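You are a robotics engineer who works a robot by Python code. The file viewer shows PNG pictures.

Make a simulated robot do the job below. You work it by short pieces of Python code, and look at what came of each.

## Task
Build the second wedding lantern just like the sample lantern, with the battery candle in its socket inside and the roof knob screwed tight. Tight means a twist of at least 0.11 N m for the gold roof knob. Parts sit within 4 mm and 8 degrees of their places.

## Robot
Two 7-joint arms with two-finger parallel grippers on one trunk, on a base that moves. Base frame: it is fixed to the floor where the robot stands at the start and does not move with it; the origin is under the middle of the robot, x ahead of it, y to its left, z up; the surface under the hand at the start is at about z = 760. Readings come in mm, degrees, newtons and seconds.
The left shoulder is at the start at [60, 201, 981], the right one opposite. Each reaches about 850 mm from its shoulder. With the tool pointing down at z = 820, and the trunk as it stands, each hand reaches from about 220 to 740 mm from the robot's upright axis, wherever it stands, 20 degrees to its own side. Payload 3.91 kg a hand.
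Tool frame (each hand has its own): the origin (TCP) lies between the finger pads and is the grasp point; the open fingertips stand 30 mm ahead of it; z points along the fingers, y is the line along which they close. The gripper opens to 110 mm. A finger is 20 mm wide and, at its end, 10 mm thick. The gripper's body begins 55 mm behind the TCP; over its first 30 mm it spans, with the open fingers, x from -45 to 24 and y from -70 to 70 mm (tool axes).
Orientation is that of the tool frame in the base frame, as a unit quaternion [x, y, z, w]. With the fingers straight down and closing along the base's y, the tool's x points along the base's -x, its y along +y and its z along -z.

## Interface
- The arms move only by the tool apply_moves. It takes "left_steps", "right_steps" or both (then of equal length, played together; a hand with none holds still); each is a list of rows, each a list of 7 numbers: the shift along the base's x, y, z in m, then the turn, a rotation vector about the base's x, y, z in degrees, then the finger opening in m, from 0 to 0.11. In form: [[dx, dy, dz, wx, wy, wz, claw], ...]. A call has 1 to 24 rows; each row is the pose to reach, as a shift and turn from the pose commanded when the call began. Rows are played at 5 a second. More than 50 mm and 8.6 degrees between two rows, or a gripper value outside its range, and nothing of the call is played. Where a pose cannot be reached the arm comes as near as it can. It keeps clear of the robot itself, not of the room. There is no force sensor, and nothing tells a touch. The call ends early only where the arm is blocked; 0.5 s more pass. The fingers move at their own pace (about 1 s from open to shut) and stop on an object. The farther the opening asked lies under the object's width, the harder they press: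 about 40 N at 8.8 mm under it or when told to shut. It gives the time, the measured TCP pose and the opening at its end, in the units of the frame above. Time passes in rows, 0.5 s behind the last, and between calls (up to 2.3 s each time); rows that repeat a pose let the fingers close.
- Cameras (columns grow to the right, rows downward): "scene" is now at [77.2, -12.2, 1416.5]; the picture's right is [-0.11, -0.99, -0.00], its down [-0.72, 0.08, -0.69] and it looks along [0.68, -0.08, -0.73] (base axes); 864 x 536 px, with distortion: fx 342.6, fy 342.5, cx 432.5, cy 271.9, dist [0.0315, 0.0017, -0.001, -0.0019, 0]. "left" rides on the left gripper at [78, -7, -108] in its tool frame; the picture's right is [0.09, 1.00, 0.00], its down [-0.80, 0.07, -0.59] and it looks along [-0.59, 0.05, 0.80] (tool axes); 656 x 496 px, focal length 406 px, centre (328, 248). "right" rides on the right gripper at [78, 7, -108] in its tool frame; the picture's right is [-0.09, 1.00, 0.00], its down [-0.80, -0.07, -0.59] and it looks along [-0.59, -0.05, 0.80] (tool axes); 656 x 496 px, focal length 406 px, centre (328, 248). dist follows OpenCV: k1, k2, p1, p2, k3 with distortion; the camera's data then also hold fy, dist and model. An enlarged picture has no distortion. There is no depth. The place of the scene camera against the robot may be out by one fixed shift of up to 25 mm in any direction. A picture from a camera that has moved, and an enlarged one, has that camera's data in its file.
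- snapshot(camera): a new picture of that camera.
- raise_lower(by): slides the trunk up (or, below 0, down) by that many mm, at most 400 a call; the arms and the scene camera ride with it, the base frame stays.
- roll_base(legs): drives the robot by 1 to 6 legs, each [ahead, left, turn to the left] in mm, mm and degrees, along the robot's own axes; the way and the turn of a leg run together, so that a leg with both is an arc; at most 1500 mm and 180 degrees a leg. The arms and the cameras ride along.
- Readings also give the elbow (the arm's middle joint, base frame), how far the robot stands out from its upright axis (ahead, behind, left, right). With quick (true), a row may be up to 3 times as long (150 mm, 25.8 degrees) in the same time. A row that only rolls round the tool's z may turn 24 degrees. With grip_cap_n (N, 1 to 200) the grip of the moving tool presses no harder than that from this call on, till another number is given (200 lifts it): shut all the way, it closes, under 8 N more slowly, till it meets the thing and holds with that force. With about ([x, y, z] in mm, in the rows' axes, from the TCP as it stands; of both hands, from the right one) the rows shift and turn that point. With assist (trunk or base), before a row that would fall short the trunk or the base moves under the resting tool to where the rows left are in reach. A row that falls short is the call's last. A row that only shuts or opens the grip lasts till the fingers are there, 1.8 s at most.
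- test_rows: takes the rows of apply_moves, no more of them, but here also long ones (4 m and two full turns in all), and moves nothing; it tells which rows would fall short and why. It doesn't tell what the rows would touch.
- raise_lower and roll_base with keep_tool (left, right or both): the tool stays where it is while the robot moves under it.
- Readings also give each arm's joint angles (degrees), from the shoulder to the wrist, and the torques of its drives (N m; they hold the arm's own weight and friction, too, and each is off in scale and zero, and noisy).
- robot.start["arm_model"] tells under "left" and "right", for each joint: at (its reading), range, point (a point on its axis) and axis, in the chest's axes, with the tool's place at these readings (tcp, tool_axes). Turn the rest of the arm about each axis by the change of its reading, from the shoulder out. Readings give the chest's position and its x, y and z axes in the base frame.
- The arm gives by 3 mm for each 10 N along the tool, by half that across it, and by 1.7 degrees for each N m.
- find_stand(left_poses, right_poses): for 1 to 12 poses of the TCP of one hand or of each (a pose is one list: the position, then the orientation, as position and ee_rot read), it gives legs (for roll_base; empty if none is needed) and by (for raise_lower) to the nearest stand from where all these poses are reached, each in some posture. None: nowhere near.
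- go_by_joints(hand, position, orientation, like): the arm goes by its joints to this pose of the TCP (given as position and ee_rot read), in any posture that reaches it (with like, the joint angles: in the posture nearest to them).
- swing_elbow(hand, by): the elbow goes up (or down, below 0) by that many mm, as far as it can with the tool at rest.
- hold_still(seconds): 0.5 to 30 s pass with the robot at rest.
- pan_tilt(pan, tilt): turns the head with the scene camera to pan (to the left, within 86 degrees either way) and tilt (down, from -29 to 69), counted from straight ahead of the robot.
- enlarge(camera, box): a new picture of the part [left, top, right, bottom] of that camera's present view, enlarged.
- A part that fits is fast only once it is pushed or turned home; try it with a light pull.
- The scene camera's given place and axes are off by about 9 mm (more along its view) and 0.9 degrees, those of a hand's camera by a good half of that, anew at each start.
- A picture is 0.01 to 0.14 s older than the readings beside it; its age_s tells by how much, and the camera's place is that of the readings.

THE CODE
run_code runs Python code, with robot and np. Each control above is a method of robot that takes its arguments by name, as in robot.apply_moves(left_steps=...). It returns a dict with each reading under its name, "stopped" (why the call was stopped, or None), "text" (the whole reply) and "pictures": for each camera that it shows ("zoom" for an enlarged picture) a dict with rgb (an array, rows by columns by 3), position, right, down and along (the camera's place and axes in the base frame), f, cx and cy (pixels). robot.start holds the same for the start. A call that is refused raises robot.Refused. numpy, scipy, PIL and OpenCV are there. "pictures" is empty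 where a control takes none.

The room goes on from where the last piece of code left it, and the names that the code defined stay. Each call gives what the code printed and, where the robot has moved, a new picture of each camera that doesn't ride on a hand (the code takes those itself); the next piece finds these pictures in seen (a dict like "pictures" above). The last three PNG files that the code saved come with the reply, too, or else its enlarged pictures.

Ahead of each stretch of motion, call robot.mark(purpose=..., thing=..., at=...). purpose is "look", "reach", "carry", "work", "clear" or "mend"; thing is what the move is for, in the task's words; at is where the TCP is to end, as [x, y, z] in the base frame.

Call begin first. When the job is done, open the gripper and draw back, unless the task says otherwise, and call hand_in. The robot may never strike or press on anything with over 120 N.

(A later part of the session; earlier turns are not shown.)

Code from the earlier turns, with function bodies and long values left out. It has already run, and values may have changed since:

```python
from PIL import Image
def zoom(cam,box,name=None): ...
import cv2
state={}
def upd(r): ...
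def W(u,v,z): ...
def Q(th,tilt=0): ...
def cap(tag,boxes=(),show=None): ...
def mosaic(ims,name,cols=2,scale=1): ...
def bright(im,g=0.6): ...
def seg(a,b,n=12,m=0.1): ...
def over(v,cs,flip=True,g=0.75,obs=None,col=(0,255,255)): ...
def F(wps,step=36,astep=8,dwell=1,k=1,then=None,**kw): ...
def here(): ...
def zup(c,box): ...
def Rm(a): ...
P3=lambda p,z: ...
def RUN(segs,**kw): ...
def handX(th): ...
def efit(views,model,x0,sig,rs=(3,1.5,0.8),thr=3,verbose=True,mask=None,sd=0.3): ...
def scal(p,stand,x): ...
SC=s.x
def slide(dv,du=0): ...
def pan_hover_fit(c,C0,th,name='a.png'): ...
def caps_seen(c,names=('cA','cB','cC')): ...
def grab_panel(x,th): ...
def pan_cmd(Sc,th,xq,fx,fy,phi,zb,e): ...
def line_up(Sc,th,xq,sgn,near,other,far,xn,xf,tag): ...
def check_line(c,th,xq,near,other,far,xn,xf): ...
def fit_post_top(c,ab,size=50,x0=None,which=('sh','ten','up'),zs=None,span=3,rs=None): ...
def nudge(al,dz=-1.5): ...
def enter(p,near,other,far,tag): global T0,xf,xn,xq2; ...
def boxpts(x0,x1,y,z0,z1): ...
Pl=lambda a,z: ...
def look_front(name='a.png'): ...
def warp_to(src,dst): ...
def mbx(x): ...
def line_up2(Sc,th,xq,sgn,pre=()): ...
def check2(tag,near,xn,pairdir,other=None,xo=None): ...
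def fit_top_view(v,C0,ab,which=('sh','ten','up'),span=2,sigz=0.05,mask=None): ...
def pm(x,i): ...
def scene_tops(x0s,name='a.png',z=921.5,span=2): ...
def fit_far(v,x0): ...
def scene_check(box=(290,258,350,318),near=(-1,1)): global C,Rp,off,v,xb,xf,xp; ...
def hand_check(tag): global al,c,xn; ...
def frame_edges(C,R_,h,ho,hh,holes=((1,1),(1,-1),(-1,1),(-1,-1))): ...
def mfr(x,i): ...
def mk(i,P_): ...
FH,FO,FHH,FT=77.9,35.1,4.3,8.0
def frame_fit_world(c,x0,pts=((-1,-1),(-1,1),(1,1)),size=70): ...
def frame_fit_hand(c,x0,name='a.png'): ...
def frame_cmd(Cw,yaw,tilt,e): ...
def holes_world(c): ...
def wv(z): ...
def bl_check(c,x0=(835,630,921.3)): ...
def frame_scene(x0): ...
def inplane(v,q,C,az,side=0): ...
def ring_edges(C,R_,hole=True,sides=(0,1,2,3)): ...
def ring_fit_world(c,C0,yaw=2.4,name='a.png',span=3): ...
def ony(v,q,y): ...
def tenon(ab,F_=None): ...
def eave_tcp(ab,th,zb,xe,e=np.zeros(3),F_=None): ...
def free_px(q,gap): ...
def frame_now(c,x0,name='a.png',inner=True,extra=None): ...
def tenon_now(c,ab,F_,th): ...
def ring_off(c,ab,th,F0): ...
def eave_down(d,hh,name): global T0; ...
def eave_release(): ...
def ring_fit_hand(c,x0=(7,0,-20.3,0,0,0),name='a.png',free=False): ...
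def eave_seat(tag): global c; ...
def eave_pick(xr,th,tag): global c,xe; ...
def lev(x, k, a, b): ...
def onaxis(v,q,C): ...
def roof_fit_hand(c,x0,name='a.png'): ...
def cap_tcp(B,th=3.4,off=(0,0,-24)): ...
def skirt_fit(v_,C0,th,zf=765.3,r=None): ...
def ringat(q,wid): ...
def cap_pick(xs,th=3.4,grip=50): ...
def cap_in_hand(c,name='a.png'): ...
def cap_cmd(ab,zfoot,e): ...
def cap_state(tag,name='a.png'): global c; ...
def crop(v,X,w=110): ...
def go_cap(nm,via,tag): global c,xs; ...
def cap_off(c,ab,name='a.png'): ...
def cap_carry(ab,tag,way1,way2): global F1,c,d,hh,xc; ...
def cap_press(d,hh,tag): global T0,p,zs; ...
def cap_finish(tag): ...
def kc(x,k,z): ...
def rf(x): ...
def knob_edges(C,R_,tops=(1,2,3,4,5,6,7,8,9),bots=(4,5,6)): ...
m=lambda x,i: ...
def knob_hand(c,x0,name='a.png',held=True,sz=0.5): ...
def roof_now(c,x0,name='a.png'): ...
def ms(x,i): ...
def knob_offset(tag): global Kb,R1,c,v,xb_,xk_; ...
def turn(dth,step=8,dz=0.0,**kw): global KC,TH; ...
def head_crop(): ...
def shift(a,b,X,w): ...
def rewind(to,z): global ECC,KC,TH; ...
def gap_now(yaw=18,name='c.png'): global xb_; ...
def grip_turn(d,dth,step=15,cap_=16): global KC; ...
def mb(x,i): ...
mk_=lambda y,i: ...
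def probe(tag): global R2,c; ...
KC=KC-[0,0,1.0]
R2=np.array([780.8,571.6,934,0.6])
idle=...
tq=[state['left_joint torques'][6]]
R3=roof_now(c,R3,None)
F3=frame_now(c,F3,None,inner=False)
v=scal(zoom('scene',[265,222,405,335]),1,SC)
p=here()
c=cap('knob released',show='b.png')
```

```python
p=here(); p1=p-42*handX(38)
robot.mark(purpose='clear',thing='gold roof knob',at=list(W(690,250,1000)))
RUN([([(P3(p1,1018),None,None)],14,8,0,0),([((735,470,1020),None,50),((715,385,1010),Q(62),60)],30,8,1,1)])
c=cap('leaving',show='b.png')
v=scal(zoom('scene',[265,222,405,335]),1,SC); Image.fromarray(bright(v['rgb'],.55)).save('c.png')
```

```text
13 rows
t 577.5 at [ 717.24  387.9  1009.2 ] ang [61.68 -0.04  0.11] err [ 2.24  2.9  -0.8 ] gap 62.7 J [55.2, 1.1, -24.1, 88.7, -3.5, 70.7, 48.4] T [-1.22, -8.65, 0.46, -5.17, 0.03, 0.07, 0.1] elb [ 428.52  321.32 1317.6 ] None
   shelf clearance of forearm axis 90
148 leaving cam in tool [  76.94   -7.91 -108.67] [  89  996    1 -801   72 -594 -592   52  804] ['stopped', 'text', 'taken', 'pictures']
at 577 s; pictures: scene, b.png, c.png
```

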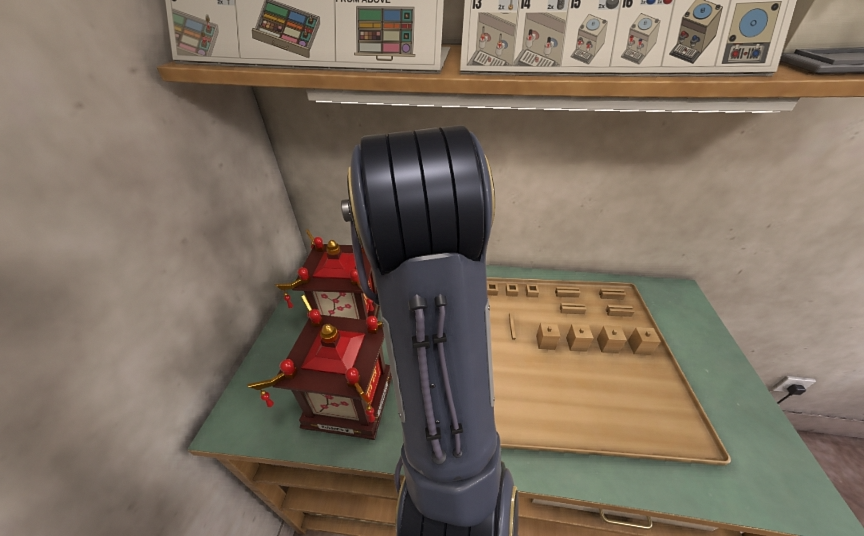

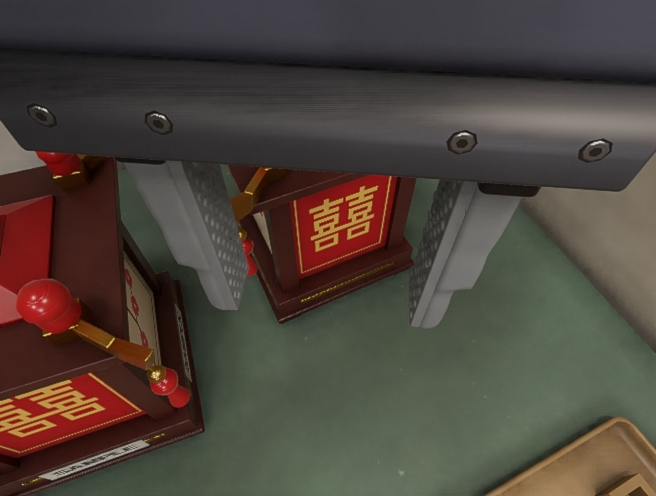

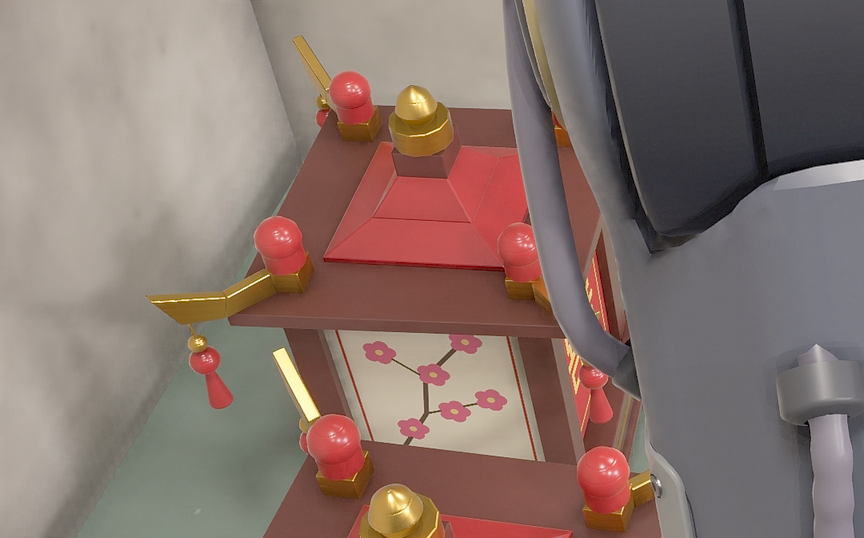

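```python
zf=zup(c,[228,170,428,321]); Image.fromarray(bright(zf['rgb'],.5)).save('a.png'); cL=c; zL=zf
F([((690,250,990),Q(45),70),((660,110,960),Q(25),70)],step=32)
v=scal(zoom('scene',[265,222,405,335]),1,SC); Image.fromarray(bright(v['rgb'],.55)).save('c.png'); vL1=v
v2=scal(zoom('scene',[235,295,415,445]),1,SC); Image.fromarray(bright(v2['rgb'],.55)).save('b.png')
```

```text
t 580.9 at [665.01 115.1  960.9 ] ang [24.89  0.22  0.24] err [5.01 5.1  0.9 ] gap 69.7 J [30.4, 7.0, -1.3, 101.2, -18.9, 62.5, 65.9] T [-3.36, -9.01, 1.84, -4.64, 0.17, 0.11, 0.05] elb [ 454.96  299.37 1312.2 ] None
   shelf clearance of forearm axis 162
at 581 s; pictures: scene, a.png, c.png, b.png
```

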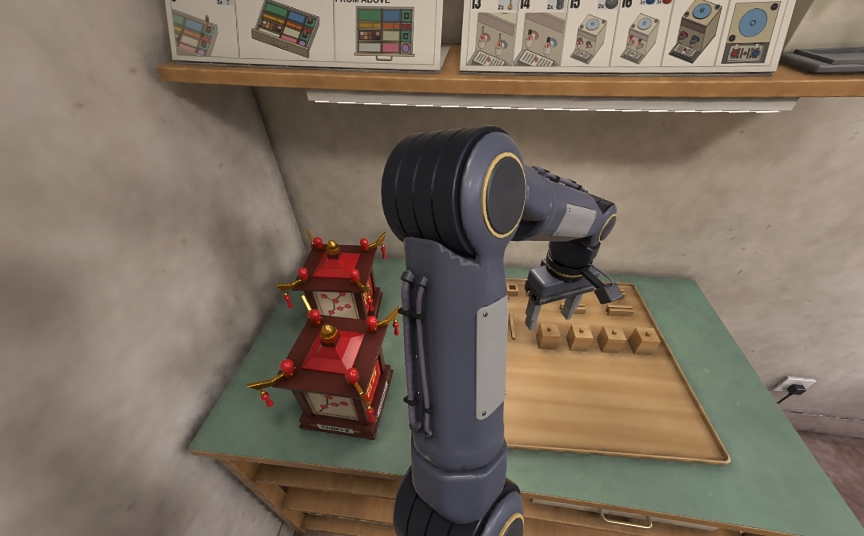

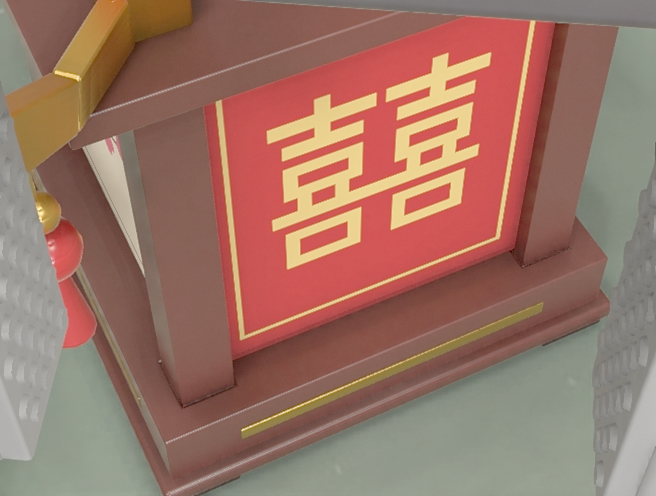

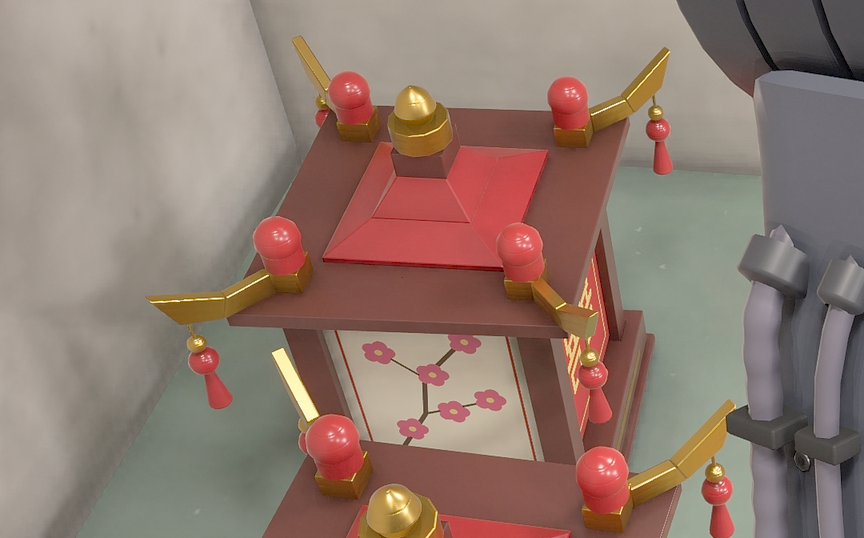

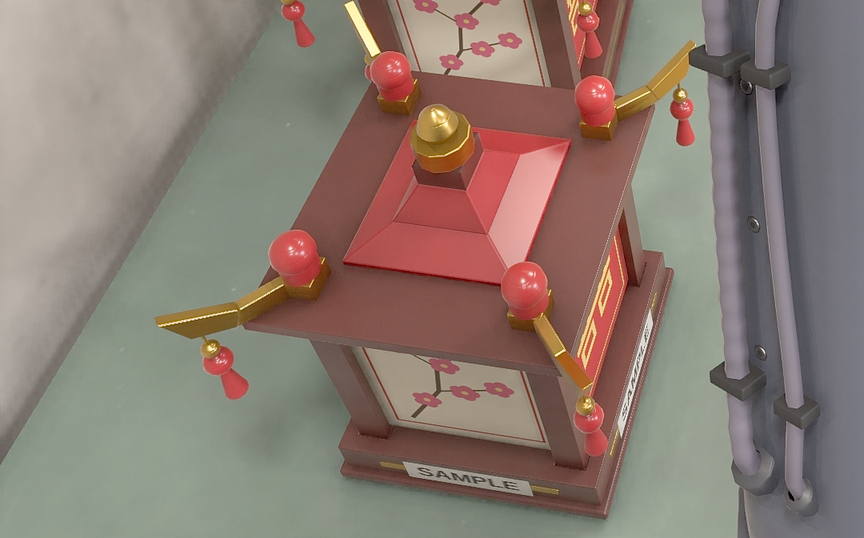

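```python
a1=zoom('scene',[305,262,365,300]); a2=zoom('scene',[295,350,365,393])
mosaic([bright(a1['rgb'],.55),bright(a2['rgb'],.55)],'a.png',cols=2,scale=0.9)
HB=71.7
def mbase(x,i):
    C=np.array([x[0],x[1],793.0]); R_=Rm(x[2]); P_=lambda a,b,z=0:C+R_@[a,b,z]
    if i==0: return [seg(P_(-HB,-HB),P_(HB,-HB),30,.04),seg(P_(-HB,-HB),P_(-HB,10),16,.05),seg(P_(HB,-HB),P_(HB,-50),5)]
    return [seg(P_(-20,-HB),P_(HB,-HB),16,.05),seg(P_(HB,-HB),P_(HB,-60),4)]
def mtop(x,i):
    C=np.array([x[0],x[1],930.6]); R_=Rm(x[2]); P_=lambda a,b,z=0:C+R_@[a,b,z]
    if i==0: return [seg(P_(-FH+8,-FH),P_(5,-FH),20,.04),seg(P_(-FH+5,-FH,-FT),P_(25,-FH,-FT),20,.04),seg(P_(-FH,-55),P_(-FH,-35),8)]
    return [seg(P_(-FH,FH),P_(-FH,-60),24,.04),seg(P_(-FH,FH,-FT),P_(-FH,-60,-FT),24,.04),seg(P_(-30,FH),P_(60,FH),14),seg(P_(-40,-FH),P_(60,-FH),14),seg(P_(FH,-45),P_(FH,10),10)]
def bestfit(v_,m,x0):
    best=None
    for du in(-2,0,2):
        for dv in(-2,0,2):
            x=efit([v_],m,np.array(x0)+[du,dv,0],[3,3,1.5],rs=(1.5,0.9,0.6),thr=0.7,verbose=False); sc=efit.q[0]*efit.q[1]
            if best is None or sc>best[0]: best=(sc,x)
    return best[1]
ims=[]
for i,v_ in enumerate((zL,vL1)):
    b_=bestfit(v_,lambda x,_:mbase(x,i),[782,571,3.2]); t_=bestfit(v_,lambda x,_:mtop(x,i),[782,571,3.0]); print(['hand','head'][i],'base',b_,'frame',t_,'frame - base',t_-b_)
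    ims.append(over(v_,mbase(b_,i)+mtop(t_,i),False,.55))
mosaic([cv2.resize(ims[0],(712,538)),ims[1]],'b.png')
```

```text
hand base [781.37 570.6    3.46] frame [781.51 570.97   2.96] frame - base [ 0.15  0.37 -0.5 ]
head base [782.75 571.65   3.38] frame [784.19 572.37   2.71] frame - base [ 1.44  0.71 -0.67]
at 581 s; pictures: a.png, b.png
```

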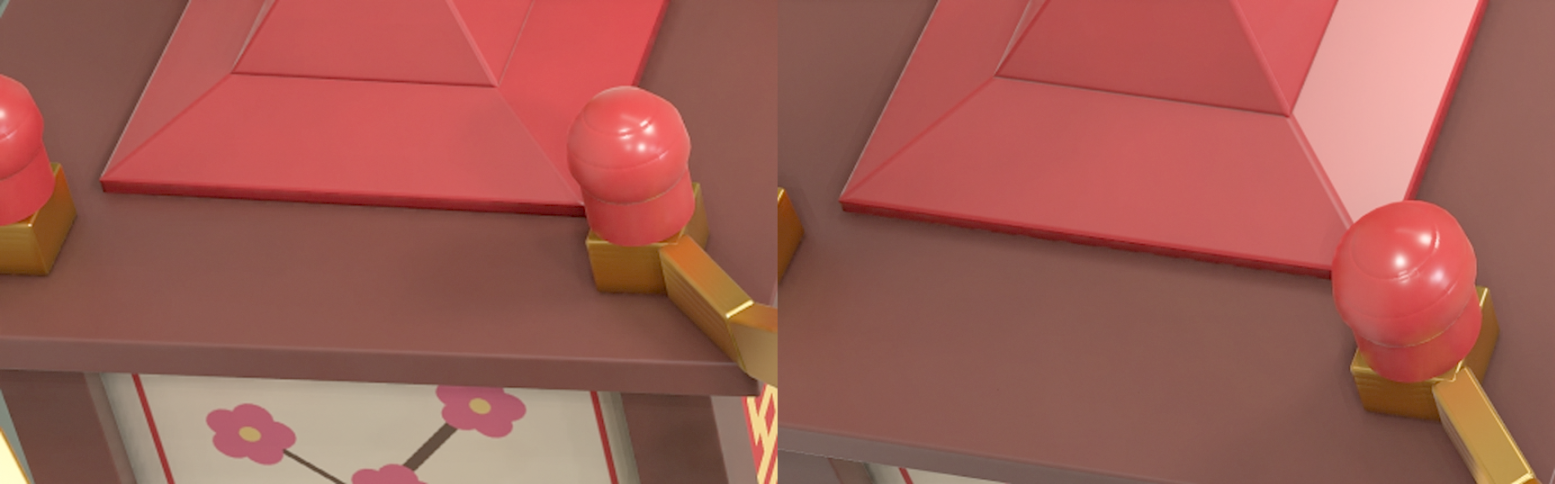

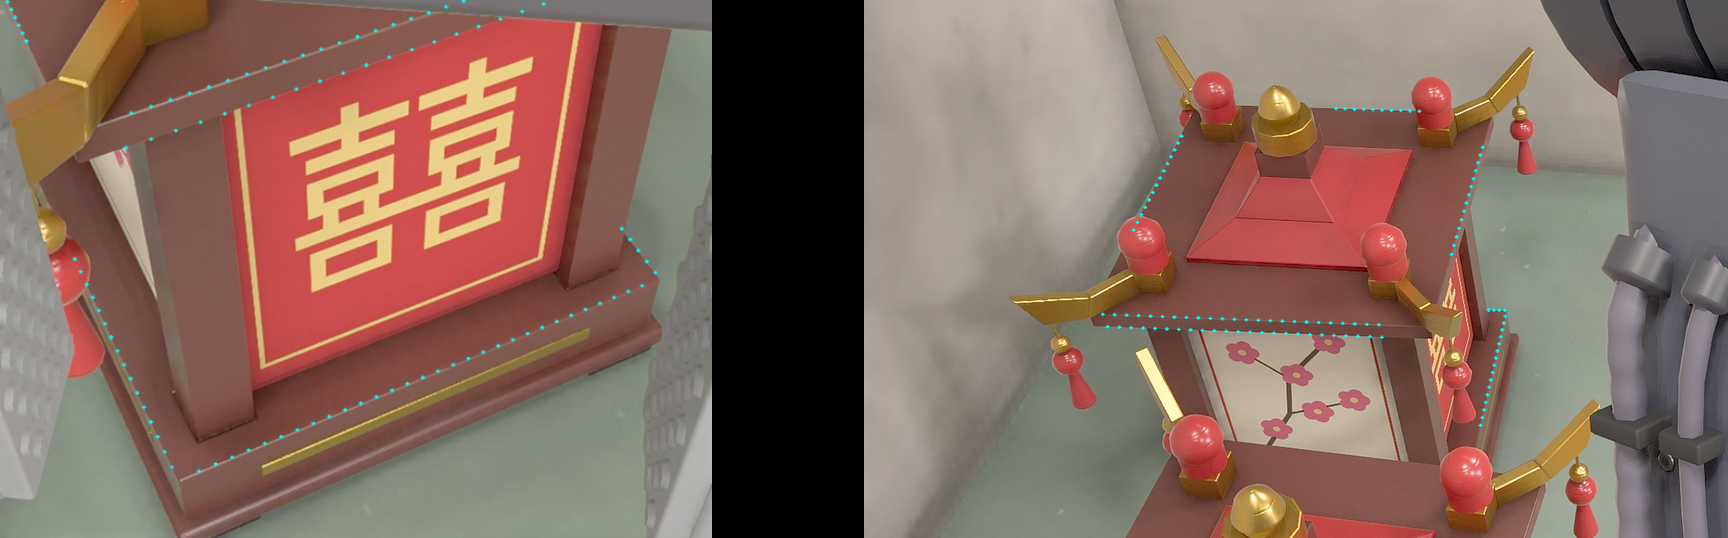

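```python
zt=scal(zoom('scene',[272,226,392,301]),1,SC); Image.fromarray(bright(zt['rgb'],.55)).save('a.png')
cs=[]
for a,b in((1,1),(1,-1),(-1,1),(-1,-1)):
    C=np.array([784.19,572.37,930.6])+Rm(2.71)@[55*a,55*b,12]; az=2.71+np.degrees(np.arctan2(b,a))
    cs.append((np.array([C+r_*handX(az)+[0,0,z] for r_,z in((12,0.5),(22,0.3),(31,0),(45,8),(58,17))]),np.zeros((5,3))))
    cs.append((np.array([C+58*handX(az+s_)+[0,0,17] for s_ in(-8,8)]),np.zeros((2,3))))
mosaic([over(zt,cs,False,.55)],'a.png',cols=1,scale=1.7)
```

```text
at 581 s; pictures: a.png
```

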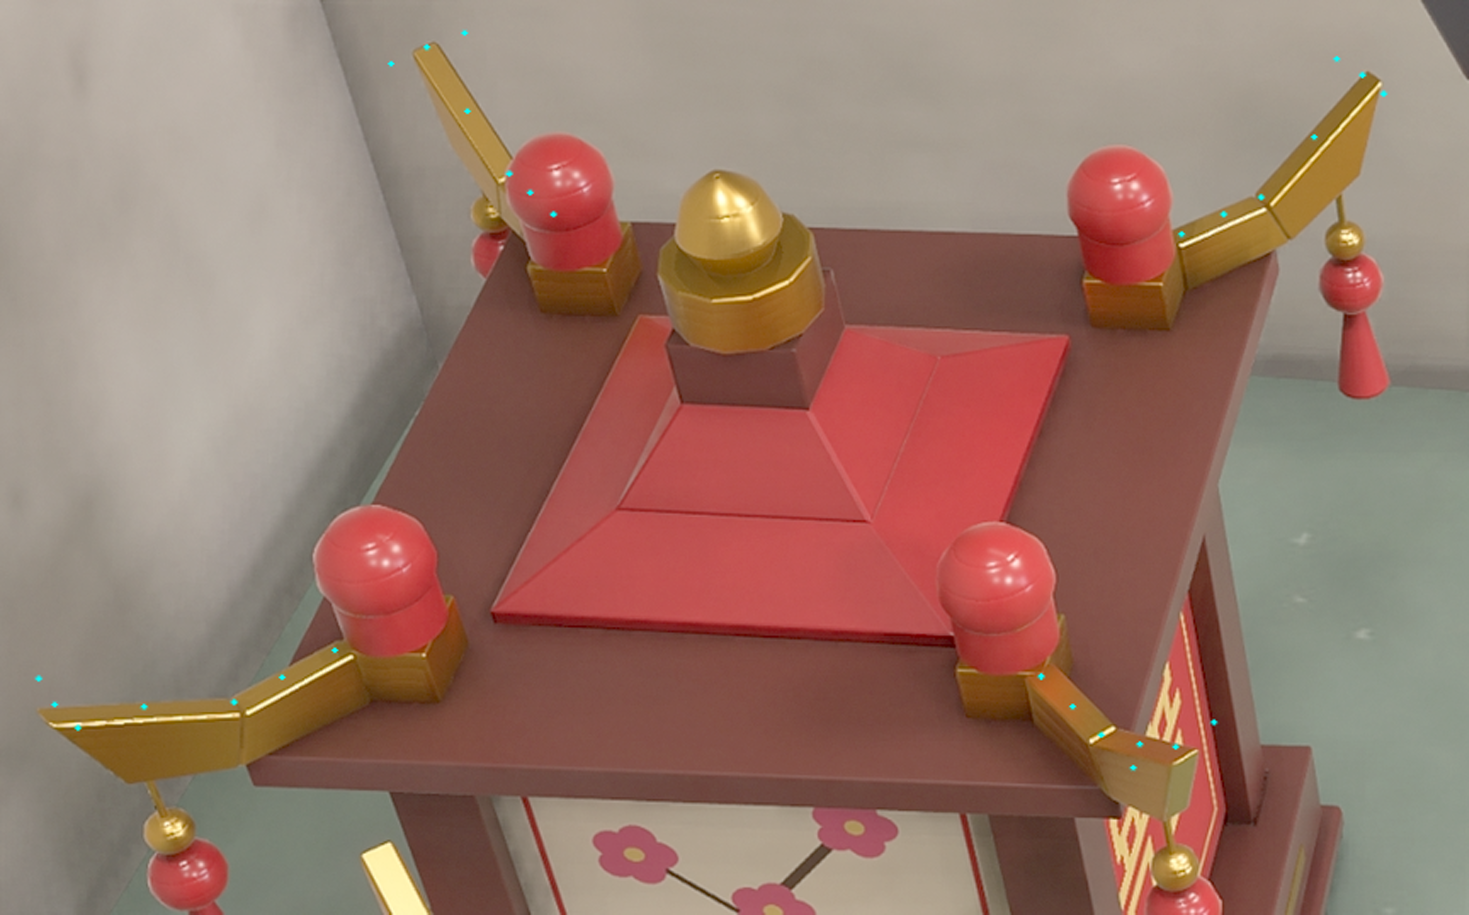

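Request:
hand_in()

```text
Handed in.
```

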